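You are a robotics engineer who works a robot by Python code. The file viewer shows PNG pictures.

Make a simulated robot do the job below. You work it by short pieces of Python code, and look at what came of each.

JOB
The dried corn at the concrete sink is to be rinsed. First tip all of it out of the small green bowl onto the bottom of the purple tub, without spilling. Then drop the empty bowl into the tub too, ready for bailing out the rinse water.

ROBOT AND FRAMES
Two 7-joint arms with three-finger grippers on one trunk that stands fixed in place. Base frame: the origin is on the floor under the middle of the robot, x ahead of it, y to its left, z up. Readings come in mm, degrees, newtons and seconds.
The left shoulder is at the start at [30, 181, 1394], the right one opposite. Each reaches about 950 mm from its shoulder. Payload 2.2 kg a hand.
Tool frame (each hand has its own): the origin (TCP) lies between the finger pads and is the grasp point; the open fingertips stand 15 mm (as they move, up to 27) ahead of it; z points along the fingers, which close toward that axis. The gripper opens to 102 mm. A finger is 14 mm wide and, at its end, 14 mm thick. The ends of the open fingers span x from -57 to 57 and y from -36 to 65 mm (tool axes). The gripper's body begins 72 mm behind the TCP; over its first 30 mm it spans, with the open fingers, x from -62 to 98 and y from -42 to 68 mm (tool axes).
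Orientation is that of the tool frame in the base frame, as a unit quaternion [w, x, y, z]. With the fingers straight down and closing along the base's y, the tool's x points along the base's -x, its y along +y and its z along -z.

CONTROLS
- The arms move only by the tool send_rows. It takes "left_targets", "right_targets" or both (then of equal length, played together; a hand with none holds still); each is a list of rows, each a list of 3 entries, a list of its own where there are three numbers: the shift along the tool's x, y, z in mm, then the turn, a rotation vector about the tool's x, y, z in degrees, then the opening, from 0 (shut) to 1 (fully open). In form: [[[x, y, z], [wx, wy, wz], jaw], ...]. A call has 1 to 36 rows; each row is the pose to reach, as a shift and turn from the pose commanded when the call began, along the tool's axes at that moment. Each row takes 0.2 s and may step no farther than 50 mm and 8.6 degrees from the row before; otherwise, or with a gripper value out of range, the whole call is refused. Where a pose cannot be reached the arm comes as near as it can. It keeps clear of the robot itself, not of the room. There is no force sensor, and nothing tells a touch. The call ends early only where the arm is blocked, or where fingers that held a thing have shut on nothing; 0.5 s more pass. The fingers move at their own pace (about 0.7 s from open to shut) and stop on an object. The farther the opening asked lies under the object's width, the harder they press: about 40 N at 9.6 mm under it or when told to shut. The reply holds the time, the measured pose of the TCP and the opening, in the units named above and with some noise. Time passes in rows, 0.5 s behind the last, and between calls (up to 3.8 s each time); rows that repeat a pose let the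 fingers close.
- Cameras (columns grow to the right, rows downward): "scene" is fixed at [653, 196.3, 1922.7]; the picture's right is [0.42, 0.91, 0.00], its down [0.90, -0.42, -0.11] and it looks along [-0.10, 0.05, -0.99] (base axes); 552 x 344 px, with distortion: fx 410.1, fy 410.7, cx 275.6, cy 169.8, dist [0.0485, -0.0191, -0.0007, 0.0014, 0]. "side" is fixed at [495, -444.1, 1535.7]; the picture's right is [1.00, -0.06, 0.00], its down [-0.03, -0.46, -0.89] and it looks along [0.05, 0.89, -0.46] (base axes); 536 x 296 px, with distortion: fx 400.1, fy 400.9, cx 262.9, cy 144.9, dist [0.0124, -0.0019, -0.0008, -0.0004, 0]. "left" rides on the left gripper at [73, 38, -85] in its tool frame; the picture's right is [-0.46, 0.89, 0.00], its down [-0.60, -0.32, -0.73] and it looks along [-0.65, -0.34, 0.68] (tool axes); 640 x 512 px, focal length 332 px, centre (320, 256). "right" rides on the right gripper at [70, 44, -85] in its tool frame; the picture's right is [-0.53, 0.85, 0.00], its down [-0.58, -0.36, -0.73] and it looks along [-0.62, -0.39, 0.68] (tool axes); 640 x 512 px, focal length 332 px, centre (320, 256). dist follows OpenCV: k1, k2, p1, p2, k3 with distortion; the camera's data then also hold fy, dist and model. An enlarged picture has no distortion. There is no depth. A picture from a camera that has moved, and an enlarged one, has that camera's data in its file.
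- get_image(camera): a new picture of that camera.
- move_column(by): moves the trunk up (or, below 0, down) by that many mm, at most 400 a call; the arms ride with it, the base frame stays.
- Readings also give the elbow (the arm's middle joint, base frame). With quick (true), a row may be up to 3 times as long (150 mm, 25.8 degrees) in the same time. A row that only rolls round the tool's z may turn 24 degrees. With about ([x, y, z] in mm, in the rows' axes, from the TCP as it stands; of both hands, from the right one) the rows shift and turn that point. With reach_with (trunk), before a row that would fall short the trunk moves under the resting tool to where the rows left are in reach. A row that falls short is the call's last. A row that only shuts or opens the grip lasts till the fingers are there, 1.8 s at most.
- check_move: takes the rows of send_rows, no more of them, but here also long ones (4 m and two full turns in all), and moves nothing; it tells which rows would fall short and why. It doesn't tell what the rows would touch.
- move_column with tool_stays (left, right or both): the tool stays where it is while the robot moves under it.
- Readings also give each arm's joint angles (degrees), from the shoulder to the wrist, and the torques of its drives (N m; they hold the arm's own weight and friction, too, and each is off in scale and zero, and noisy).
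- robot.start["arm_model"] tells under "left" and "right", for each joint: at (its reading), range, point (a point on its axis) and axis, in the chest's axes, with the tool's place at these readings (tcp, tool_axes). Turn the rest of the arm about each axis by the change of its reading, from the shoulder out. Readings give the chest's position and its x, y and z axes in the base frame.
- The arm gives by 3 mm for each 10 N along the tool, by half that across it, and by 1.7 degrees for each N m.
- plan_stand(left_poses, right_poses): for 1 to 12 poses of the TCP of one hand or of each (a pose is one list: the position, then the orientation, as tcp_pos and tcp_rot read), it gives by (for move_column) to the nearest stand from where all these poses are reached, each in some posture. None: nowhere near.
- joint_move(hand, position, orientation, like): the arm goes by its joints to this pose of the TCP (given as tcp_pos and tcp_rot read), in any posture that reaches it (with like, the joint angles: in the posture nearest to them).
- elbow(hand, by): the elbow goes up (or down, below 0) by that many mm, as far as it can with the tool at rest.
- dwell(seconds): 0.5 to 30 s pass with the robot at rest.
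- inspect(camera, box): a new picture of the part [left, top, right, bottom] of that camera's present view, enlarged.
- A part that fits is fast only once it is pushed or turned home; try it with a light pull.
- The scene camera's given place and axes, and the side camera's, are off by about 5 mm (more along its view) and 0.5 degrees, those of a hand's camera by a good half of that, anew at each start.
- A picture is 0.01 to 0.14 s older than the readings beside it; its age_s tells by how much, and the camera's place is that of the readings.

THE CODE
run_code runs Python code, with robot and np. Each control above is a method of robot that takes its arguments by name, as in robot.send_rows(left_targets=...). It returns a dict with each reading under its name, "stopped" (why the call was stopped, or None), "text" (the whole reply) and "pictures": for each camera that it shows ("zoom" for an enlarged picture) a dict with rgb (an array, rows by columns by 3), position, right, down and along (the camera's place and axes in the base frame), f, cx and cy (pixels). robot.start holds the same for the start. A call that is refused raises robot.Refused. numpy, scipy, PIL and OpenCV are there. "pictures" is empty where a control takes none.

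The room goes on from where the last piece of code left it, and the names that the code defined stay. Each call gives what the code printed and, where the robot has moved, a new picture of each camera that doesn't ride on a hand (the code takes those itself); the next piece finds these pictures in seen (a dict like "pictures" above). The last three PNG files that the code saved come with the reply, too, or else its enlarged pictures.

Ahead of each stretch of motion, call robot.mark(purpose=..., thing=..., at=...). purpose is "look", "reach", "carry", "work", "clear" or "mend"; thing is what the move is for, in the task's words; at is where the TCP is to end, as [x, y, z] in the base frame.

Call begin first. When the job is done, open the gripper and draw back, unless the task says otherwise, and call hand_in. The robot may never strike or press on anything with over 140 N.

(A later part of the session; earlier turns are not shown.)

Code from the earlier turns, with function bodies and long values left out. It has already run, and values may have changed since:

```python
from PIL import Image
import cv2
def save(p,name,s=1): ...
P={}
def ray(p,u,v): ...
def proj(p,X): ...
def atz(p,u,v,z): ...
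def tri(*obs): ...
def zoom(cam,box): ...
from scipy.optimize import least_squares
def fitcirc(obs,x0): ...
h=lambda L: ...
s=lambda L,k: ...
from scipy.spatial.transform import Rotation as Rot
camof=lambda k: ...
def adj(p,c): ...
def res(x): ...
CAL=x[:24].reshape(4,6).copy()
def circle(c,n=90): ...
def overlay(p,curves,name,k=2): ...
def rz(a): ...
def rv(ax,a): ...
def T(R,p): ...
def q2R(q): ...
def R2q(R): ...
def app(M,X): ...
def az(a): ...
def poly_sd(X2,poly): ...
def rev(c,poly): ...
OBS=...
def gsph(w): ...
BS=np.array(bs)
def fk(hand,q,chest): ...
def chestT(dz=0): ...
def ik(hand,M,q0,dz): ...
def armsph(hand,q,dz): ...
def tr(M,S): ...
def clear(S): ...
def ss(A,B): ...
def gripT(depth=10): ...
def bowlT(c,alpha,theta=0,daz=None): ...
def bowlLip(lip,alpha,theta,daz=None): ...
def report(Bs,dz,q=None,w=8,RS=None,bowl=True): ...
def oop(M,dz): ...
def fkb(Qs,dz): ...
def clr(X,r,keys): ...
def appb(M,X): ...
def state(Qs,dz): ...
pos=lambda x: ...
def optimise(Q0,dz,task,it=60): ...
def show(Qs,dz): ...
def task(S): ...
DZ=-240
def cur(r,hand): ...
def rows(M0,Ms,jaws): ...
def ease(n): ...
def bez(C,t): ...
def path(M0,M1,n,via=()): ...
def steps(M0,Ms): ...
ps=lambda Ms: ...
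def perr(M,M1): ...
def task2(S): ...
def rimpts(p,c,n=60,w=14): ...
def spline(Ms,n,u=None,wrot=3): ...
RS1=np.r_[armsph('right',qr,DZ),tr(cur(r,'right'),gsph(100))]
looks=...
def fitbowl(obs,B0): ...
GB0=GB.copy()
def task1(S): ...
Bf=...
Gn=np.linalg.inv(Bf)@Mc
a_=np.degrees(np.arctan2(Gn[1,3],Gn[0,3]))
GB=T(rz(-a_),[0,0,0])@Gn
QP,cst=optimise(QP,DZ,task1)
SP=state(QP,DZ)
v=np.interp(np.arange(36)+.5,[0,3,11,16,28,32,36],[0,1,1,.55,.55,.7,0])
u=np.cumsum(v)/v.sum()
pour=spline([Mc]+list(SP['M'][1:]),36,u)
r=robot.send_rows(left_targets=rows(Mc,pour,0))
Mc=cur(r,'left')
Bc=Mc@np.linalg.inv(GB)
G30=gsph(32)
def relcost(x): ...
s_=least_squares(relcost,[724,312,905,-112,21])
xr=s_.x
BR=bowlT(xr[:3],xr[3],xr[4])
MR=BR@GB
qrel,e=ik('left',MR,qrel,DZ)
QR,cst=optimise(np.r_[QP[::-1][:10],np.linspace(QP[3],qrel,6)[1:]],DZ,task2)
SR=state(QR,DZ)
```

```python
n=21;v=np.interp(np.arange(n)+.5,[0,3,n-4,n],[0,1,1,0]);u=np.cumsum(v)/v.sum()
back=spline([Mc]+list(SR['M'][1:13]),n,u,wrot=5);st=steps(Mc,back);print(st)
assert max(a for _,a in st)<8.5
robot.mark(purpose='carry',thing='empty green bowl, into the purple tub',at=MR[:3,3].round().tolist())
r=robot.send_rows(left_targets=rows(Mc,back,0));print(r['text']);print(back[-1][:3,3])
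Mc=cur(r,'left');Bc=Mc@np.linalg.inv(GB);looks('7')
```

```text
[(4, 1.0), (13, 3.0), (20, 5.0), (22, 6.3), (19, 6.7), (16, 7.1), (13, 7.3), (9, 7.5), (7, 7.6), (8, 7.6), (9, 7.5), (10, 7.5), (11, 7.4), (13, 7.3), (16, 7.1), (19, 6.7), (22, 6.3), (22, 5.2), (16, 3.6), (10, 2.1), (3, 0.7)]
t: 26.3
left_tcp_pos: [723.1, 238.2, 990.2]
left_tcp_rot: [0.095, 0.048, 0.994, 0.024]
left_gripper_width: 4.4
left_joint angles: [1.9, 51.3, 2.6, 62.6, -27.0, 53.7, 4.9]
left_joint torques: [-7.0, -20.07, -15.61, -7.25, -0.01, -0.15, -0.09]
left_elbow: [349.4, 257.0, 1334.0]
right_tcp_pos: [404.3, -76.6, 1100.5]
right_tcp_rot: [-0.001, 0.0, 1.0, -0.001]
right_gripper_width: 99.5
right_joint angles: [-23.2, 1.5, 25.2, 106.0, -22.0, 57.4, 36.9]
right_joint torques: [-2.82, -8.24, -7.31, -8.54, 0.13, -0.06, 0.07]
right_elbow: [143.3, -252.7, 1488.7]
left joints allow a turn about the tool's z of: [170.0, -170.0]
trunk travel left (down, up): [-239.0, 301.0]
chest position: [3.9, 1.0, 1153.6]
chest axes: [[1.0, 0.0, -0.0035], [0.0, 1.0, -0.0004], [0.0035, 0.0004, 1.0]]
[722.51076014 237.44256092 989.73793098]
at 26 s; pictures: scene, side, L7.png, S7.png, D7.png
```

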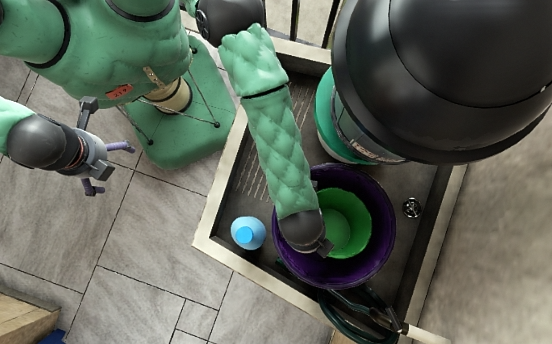

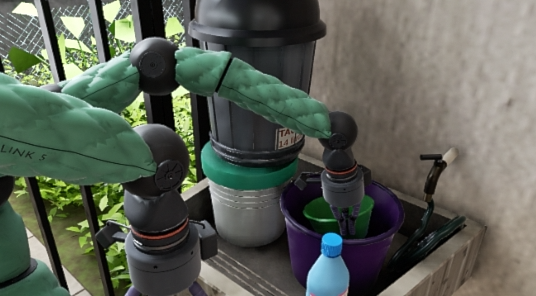

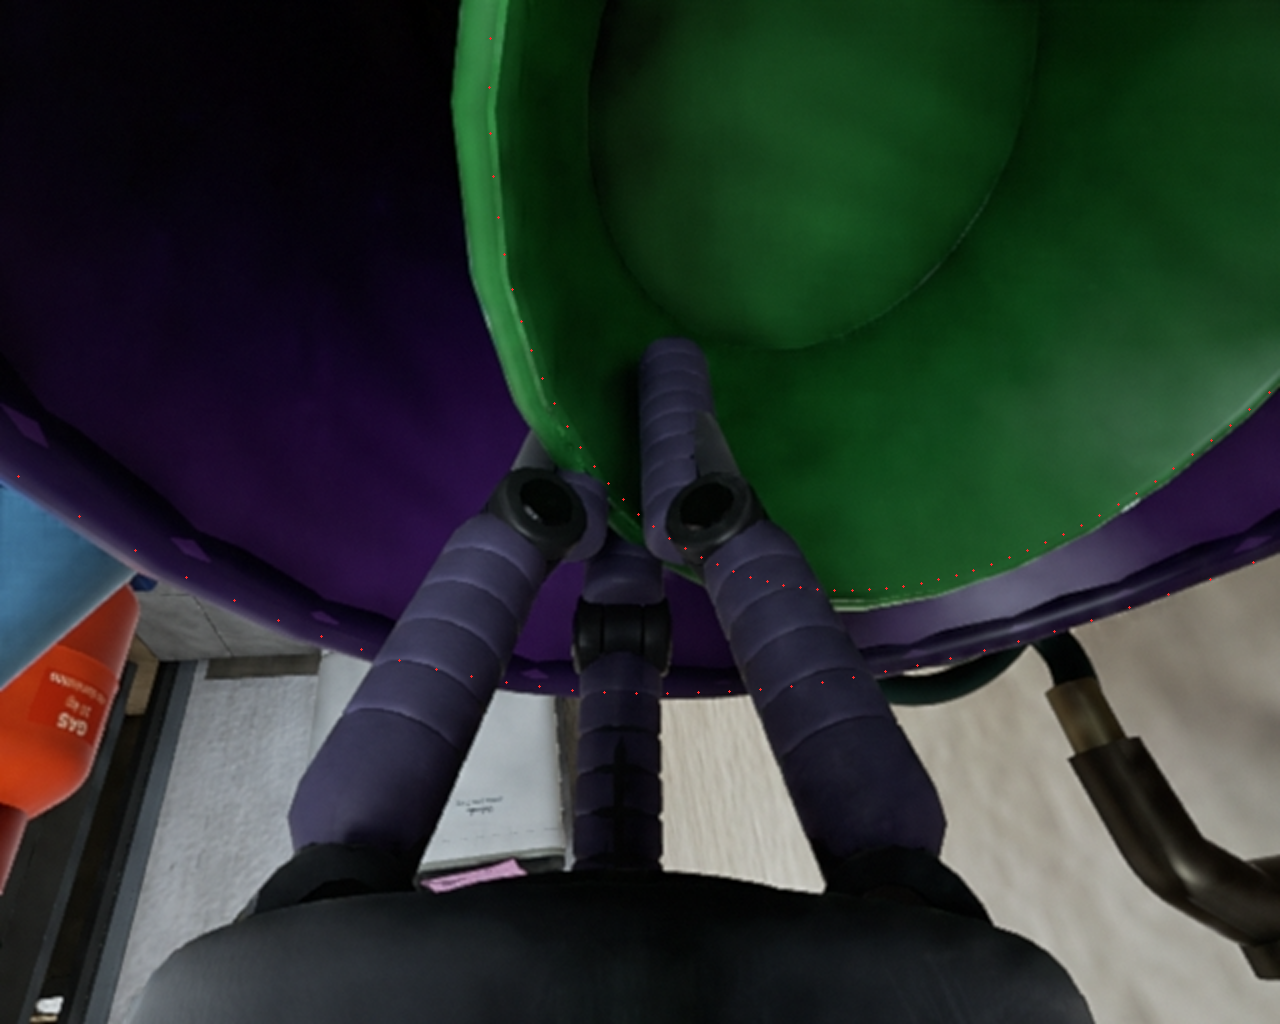

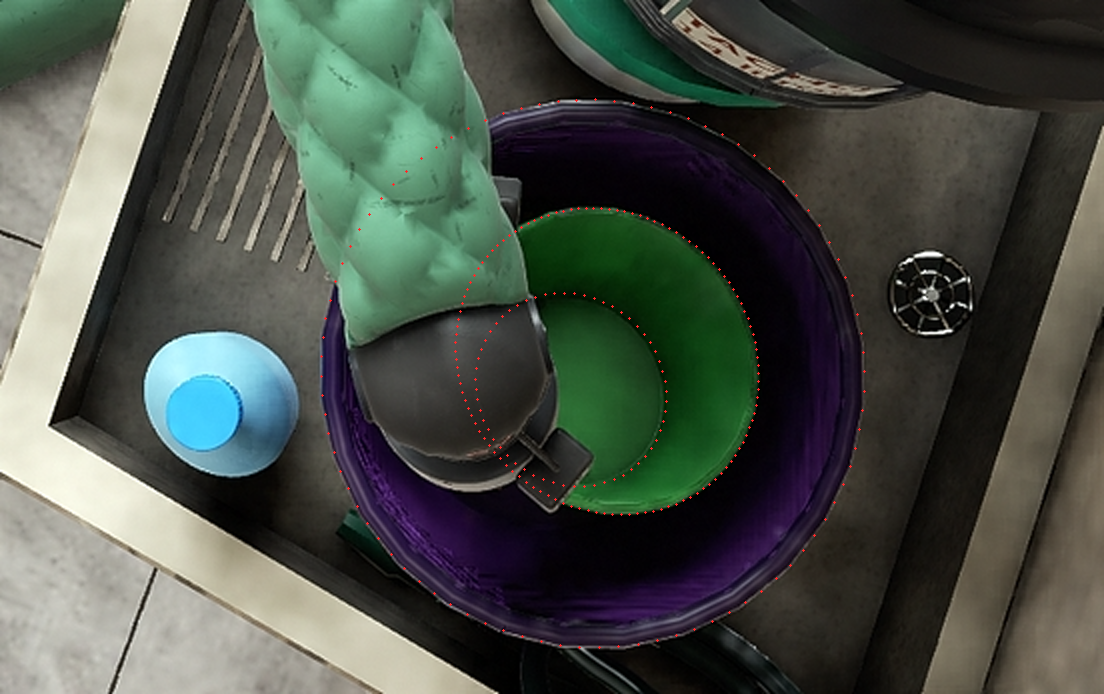

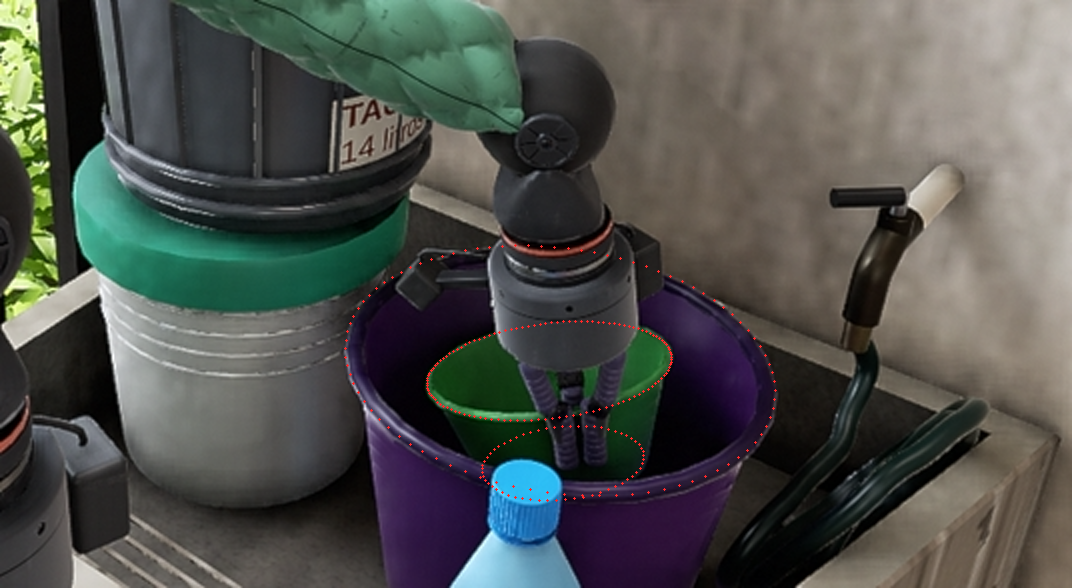

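```python
dn=spline([Mc,SR['M'][13],MR],7);print(steps(Mc,dn))
r=robot.send_rows(left_targets=rows(Mc,dn,0));print(r['text'][:330],r['stopped']);print(MR[:3,3])
Mc=cur(r,'left')
if r['stopped'] is None and np.linalg.norm(Mc[:3,3]-MR[:3,3])<7:
    MEND=T(MR[:3,:3],[560,210,1150])
    robot.mark(purpose='clear',thing='empty green bowl',at=MEND[:3,3].tolist())
    r=robot.send_rows(left_targets=[[[0,0,0],[0,0,0],.4]]);print(r['text'][:330],r['stopped'])
    Mc=cur(r,'left')
Bc=Mc@np.linalg.inv(GB);looks('8')
out=path(Mc,MEND,13,[[718,255,1130],[690,245,1150]]);print(steps(Mc,out))
jo=np.interp(np.arange(13),[0,6,11],[.4,.4,1])
_=report(out,DZ,np.array(r['left_joint angles']),w=jo*100,RS=RS1,bowl=False)
```

```text
[(5, 0.9), (12, 2.3), (16, 3.2), (18, 3.4), (16, 3.1), (12, 2.2), (5, 0.9)]
t: 28.1
left_tcp_pos: [710.8, 248.2, 907.7]
left_tcp_rot: [0.016, 0.158, 0.986, 0.046]
left_gripper_width: 4.4
left_joint angles: [4.2, 61.2, 2.5, 55.9, -29.2, 59.0, -8.0]
left_joint torques: [-7.36, -21.29, -15.14, -6.77, -0.13, 0.07, -0.03]
left_elbow: [374.5, 252.7, 1275.3]
right_tcp_pos: [404.4, -76.7, 1100.5]
right_tcp_rot: None
[709.68107454 248.79129559 908.59521259]
t: 28.8
left_tcp_pos: [710.7, 248.2, 908.1]
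left_tcp_rot: [0.015, 0.158, 0.986, 0.046]
left_gripper_width: 38.4
left_joint angles: [4.3, 61.2, 2.5, 55.7, -29.1, 59.1, -8.1]
left_joint torques: [-7.49, -20.9, -14.79, -6.34, -0.08, 0.02, -0.02]
left_elbow: [374.5, 252.7, 1275.3]
right_tcp_pos: [404.2, -76.7, 1100.5]
right_tcp_rot: None
[(11, 0.0), (29, 0.0), (39, 0.0), (42, 0.0), (39, 0.0), (33, 0.0), (28, 0.0), (26, 0.0), (27, 0.0), (27, 0.0), (25, 0.0), (18, 0.0), (7, 0.0)]
0 [711. 249. 919.] q [  4  62   2  54 -29  61  -9] e0 |b  |g tub 19 |a tub 49 |R 184
1 [712. 249. 948.] q [  3  60   1  54 -28  63  -9] e0 |b  |g tub 28 |a tub 74 |R 186
2 [712. 250. 987.] q [  2  58  -1  54 -27  67 -10] e0 |b  |g tub 34 |a can 71 |R 189
3 [ 709.  250. 1030.] q [  1  56  -2  54 -26  71 -11] e0 |b  |g tub 50 |a can 62 |R 193
4 [ 704.  249. 1068.] q [  0  54  -3  54 -26  74 -12] e0 |b  |g tub 66 |a can 56 |R 197
5 [ 694.  247. 1100.] q [ -1  51  -4  55 -26  77 -12] e0 |b  |g can 68 |a can 57 |R 203
6 [ 678.  242. 1123.] q [ -2  47  -3  59 -26  77 -11] e0 |b  |g can 65 |a can 60 |R 207
7 [ 658.  237. 1137.] q [ -4  42  -3  64 -26  76  -9] e0 |b  |g can 63 |a can 64 |R 208
8 [ 633.  230. 1145.] q [ -5  37  -1  71 -26  74  -7] e0 |b  |g can 65 |a can 72 |R 206
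9 [ 607.  223. 1148.] q [ -6  32   0  77 -26  72  -5] e0 |b  |g can 70 |a can 80 |R 202
10 [ 584.  216. 1150.] q [ -6  28   2  83 -27  70  -3] e0 |b  |g can 77 |a can 87 |R 195
11 [ 566.  212. 1150.] q [ -7  25   2  86 -27  69  -1] e0 |b  |g can 84 |a can 94 |R 189
12 [ 560.  210. 1150.] q [ -7  24   3  88 -27  69  -1] e0 |b  |g can 87 |a can 96 |R 186
at 29 s; pictures: scene, side, L8.png, S8.png, D8.png
```

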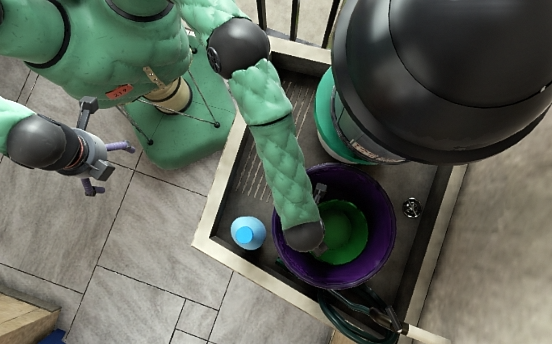

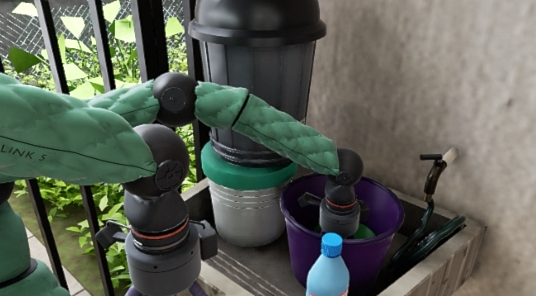

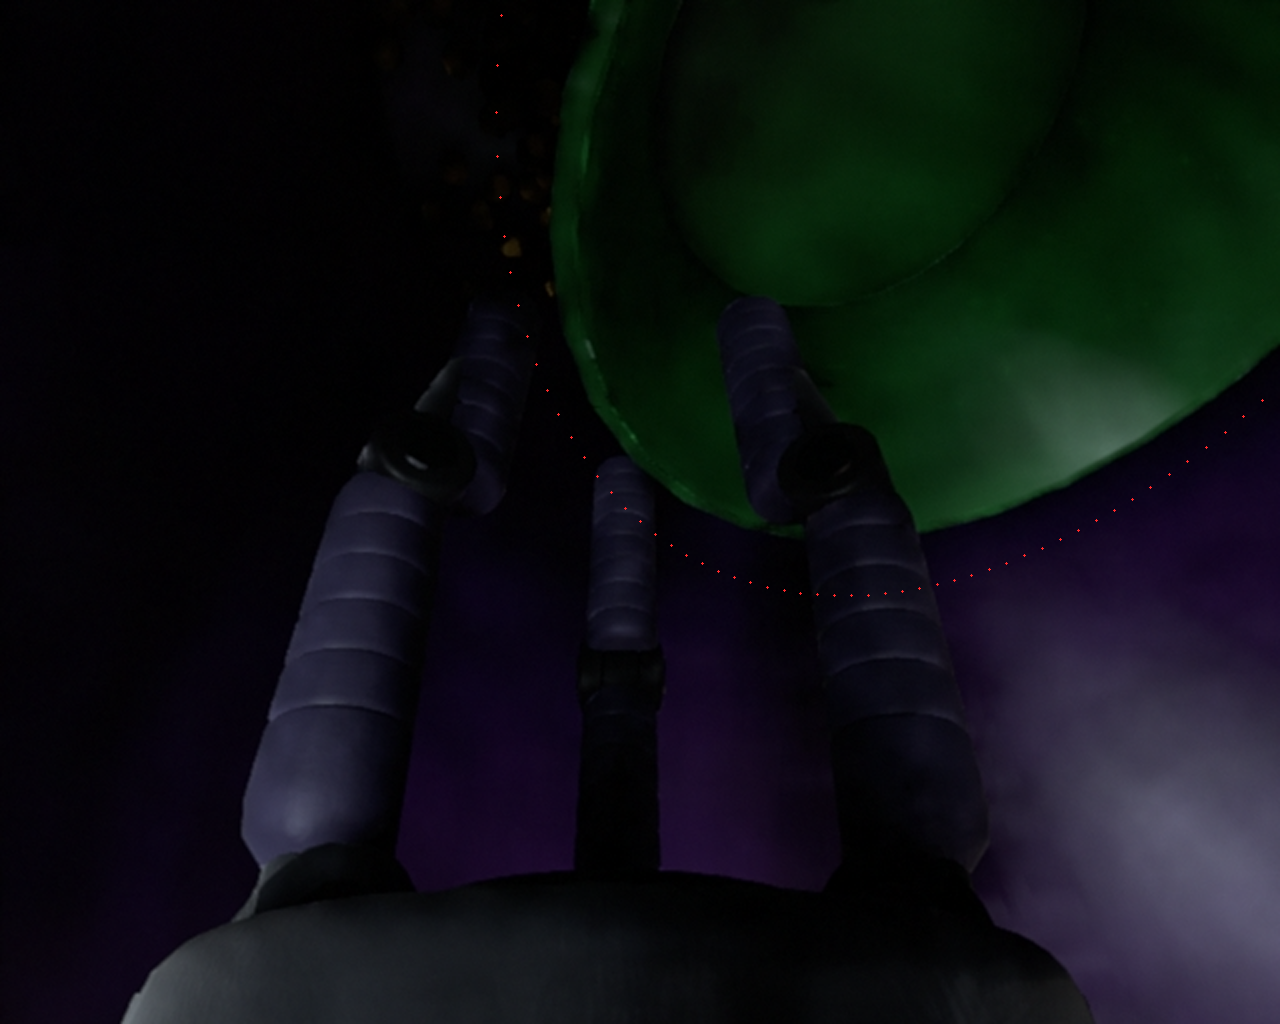

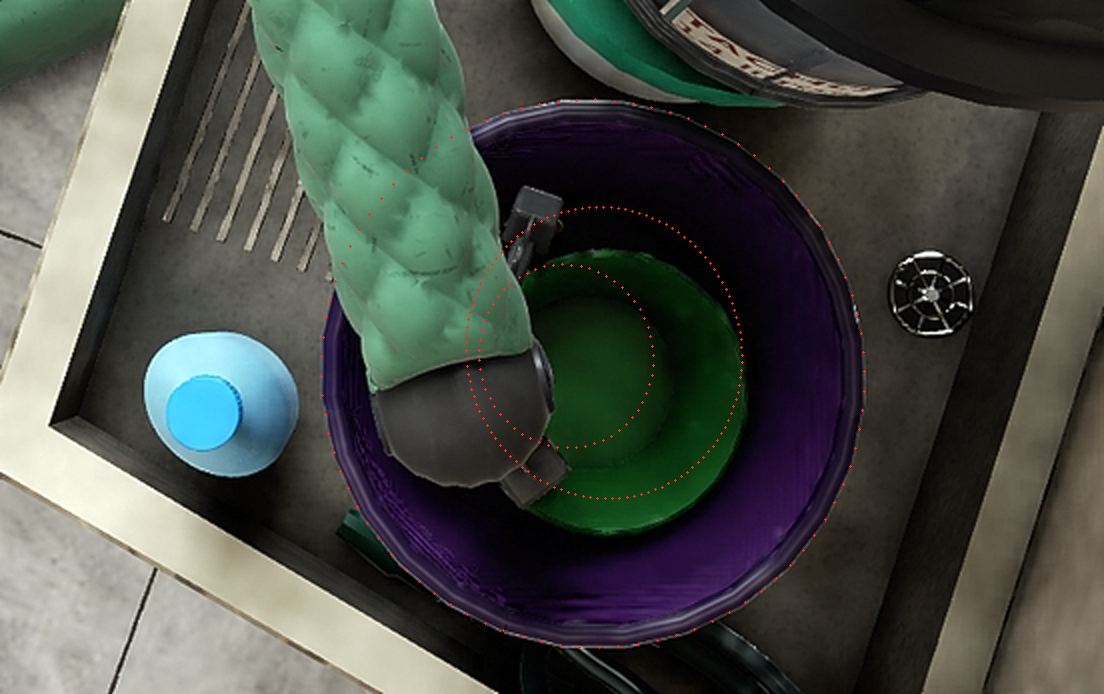

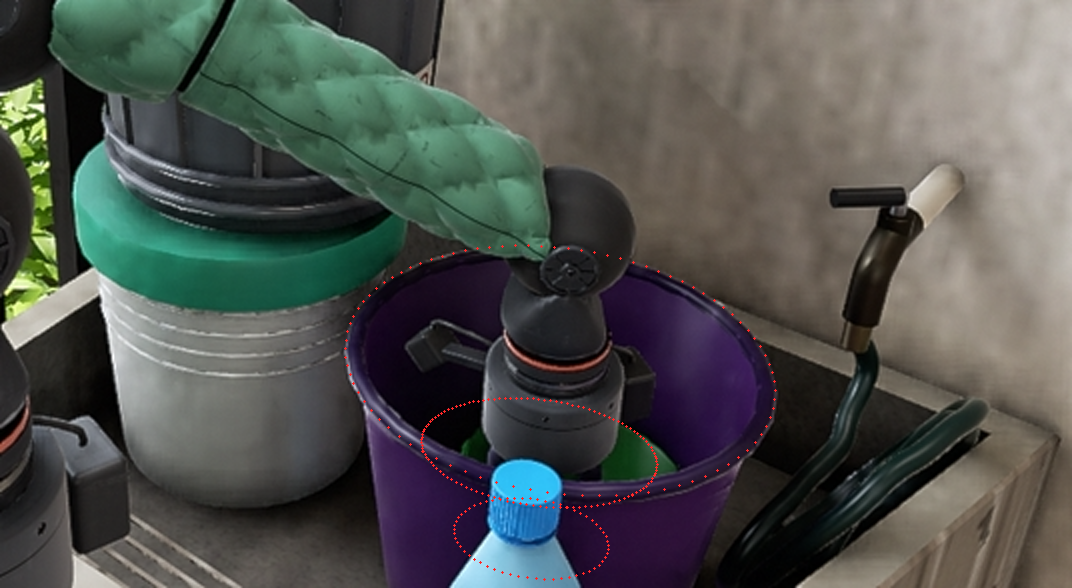

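```python
r=robot.send_rows(left_targets=rows(Mc,out,jo));print(r['text'][:330],r['stopped'])
def bright(p,name,g=.5,k=2):
    im=(255*(np.asarray(p['rgb'])/255.)**g).astype(np.uint8);Image.fromarray(cv2.resize(im,None,fx=k,fy=k,interpolation=cv2.INTER_CUBIC)).save(name)
bright(zoom('scene',[265,165,400,290]),'F1.png');bright(zoom('scene',[200,60,460,320]),'F2.png',.65);bright(robot.get_image(camera='left')['pictures']['left'],'F3.png',.55)
```

```text
t: 36.3
left_tcp_pos: [557.2, 210.0, 1148.7]
left_tcp_rot: [0.018, 0.163, 0.985, 0.047]
left_gripper_width: 100.1
left_joint angles: [-7.7, 21.5, 5.3, 87.8, -27.3, 68.0, -0.7]
left_joint torques: [-4.97, -13.42, -12.11, -6.53, 0.04, 0.08, -0.05]
left_elbow: [213.9, 269.9, 1468.6]
right_tcp_pos: [404.2, -76.8, 1100.5]
right_tcp_r None
at 37 s; pictures: scene, side, F1.png, F2.png, F3.png
```

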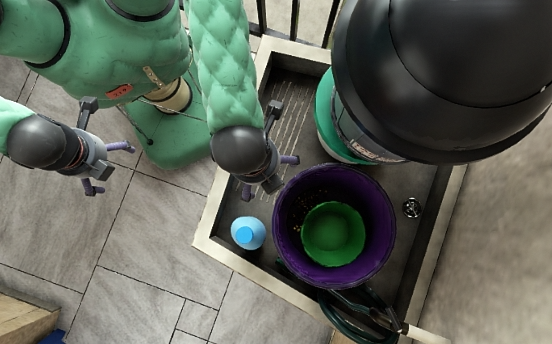

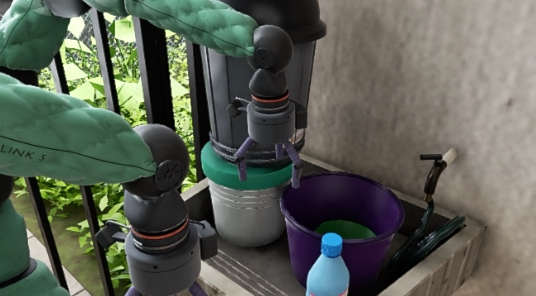

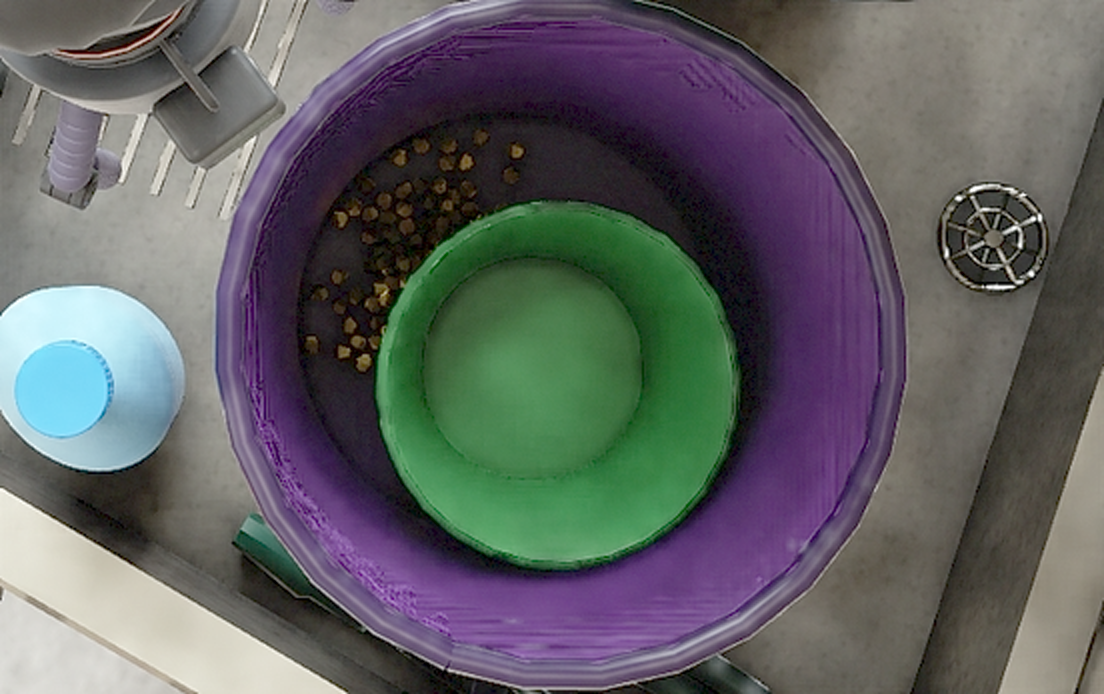

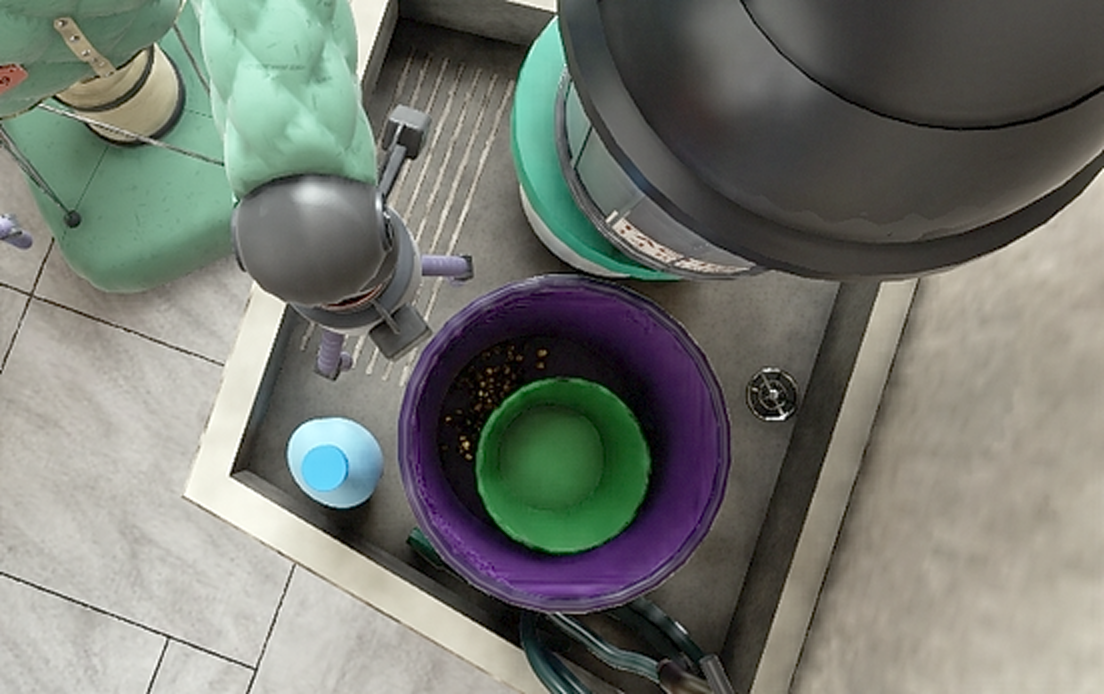

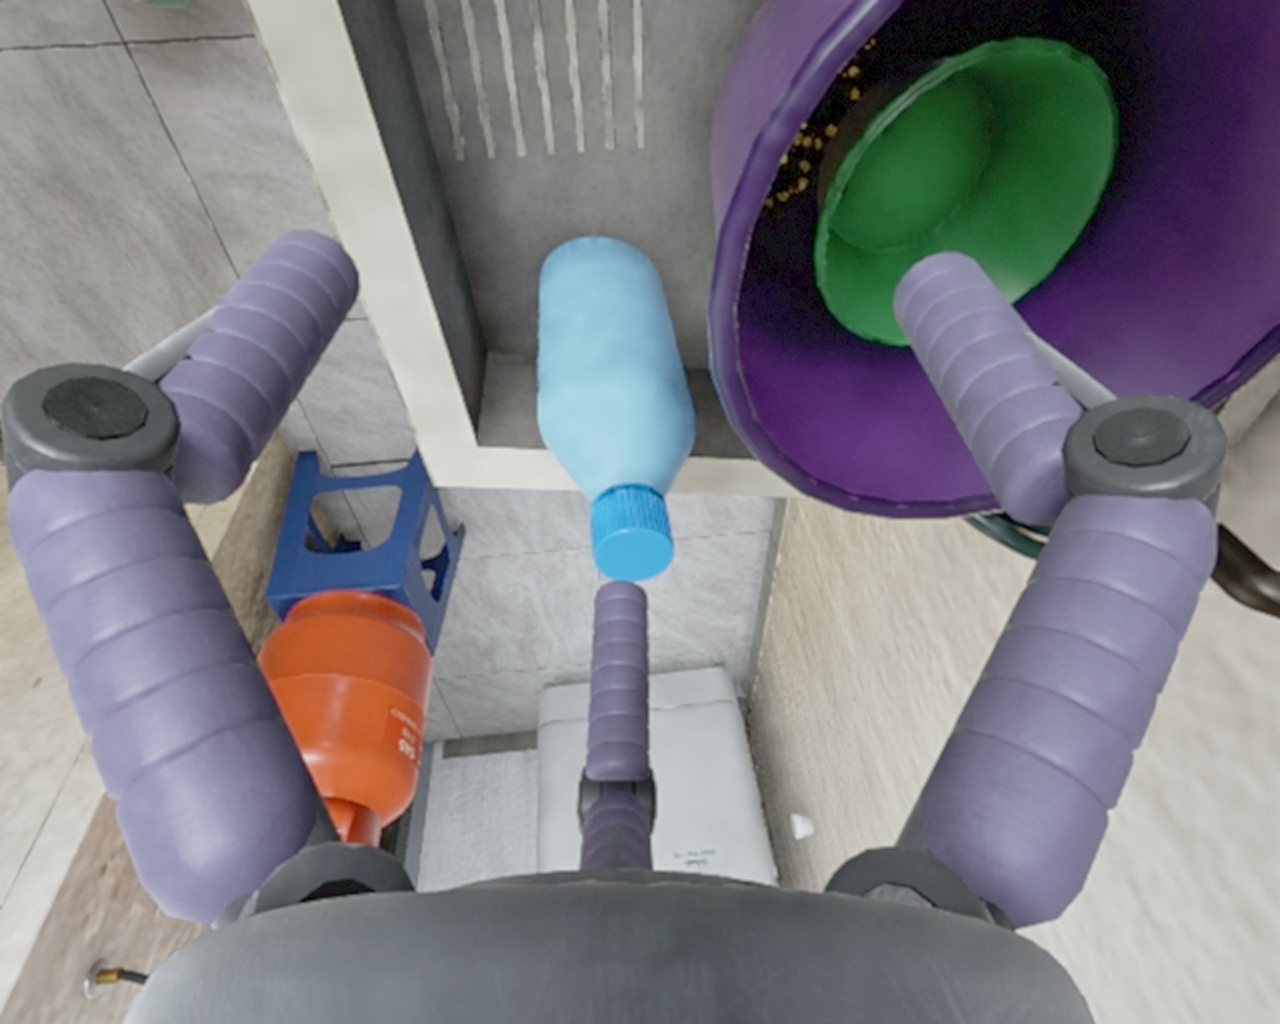

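Request:
hand_in()

```text
Handed in.
```

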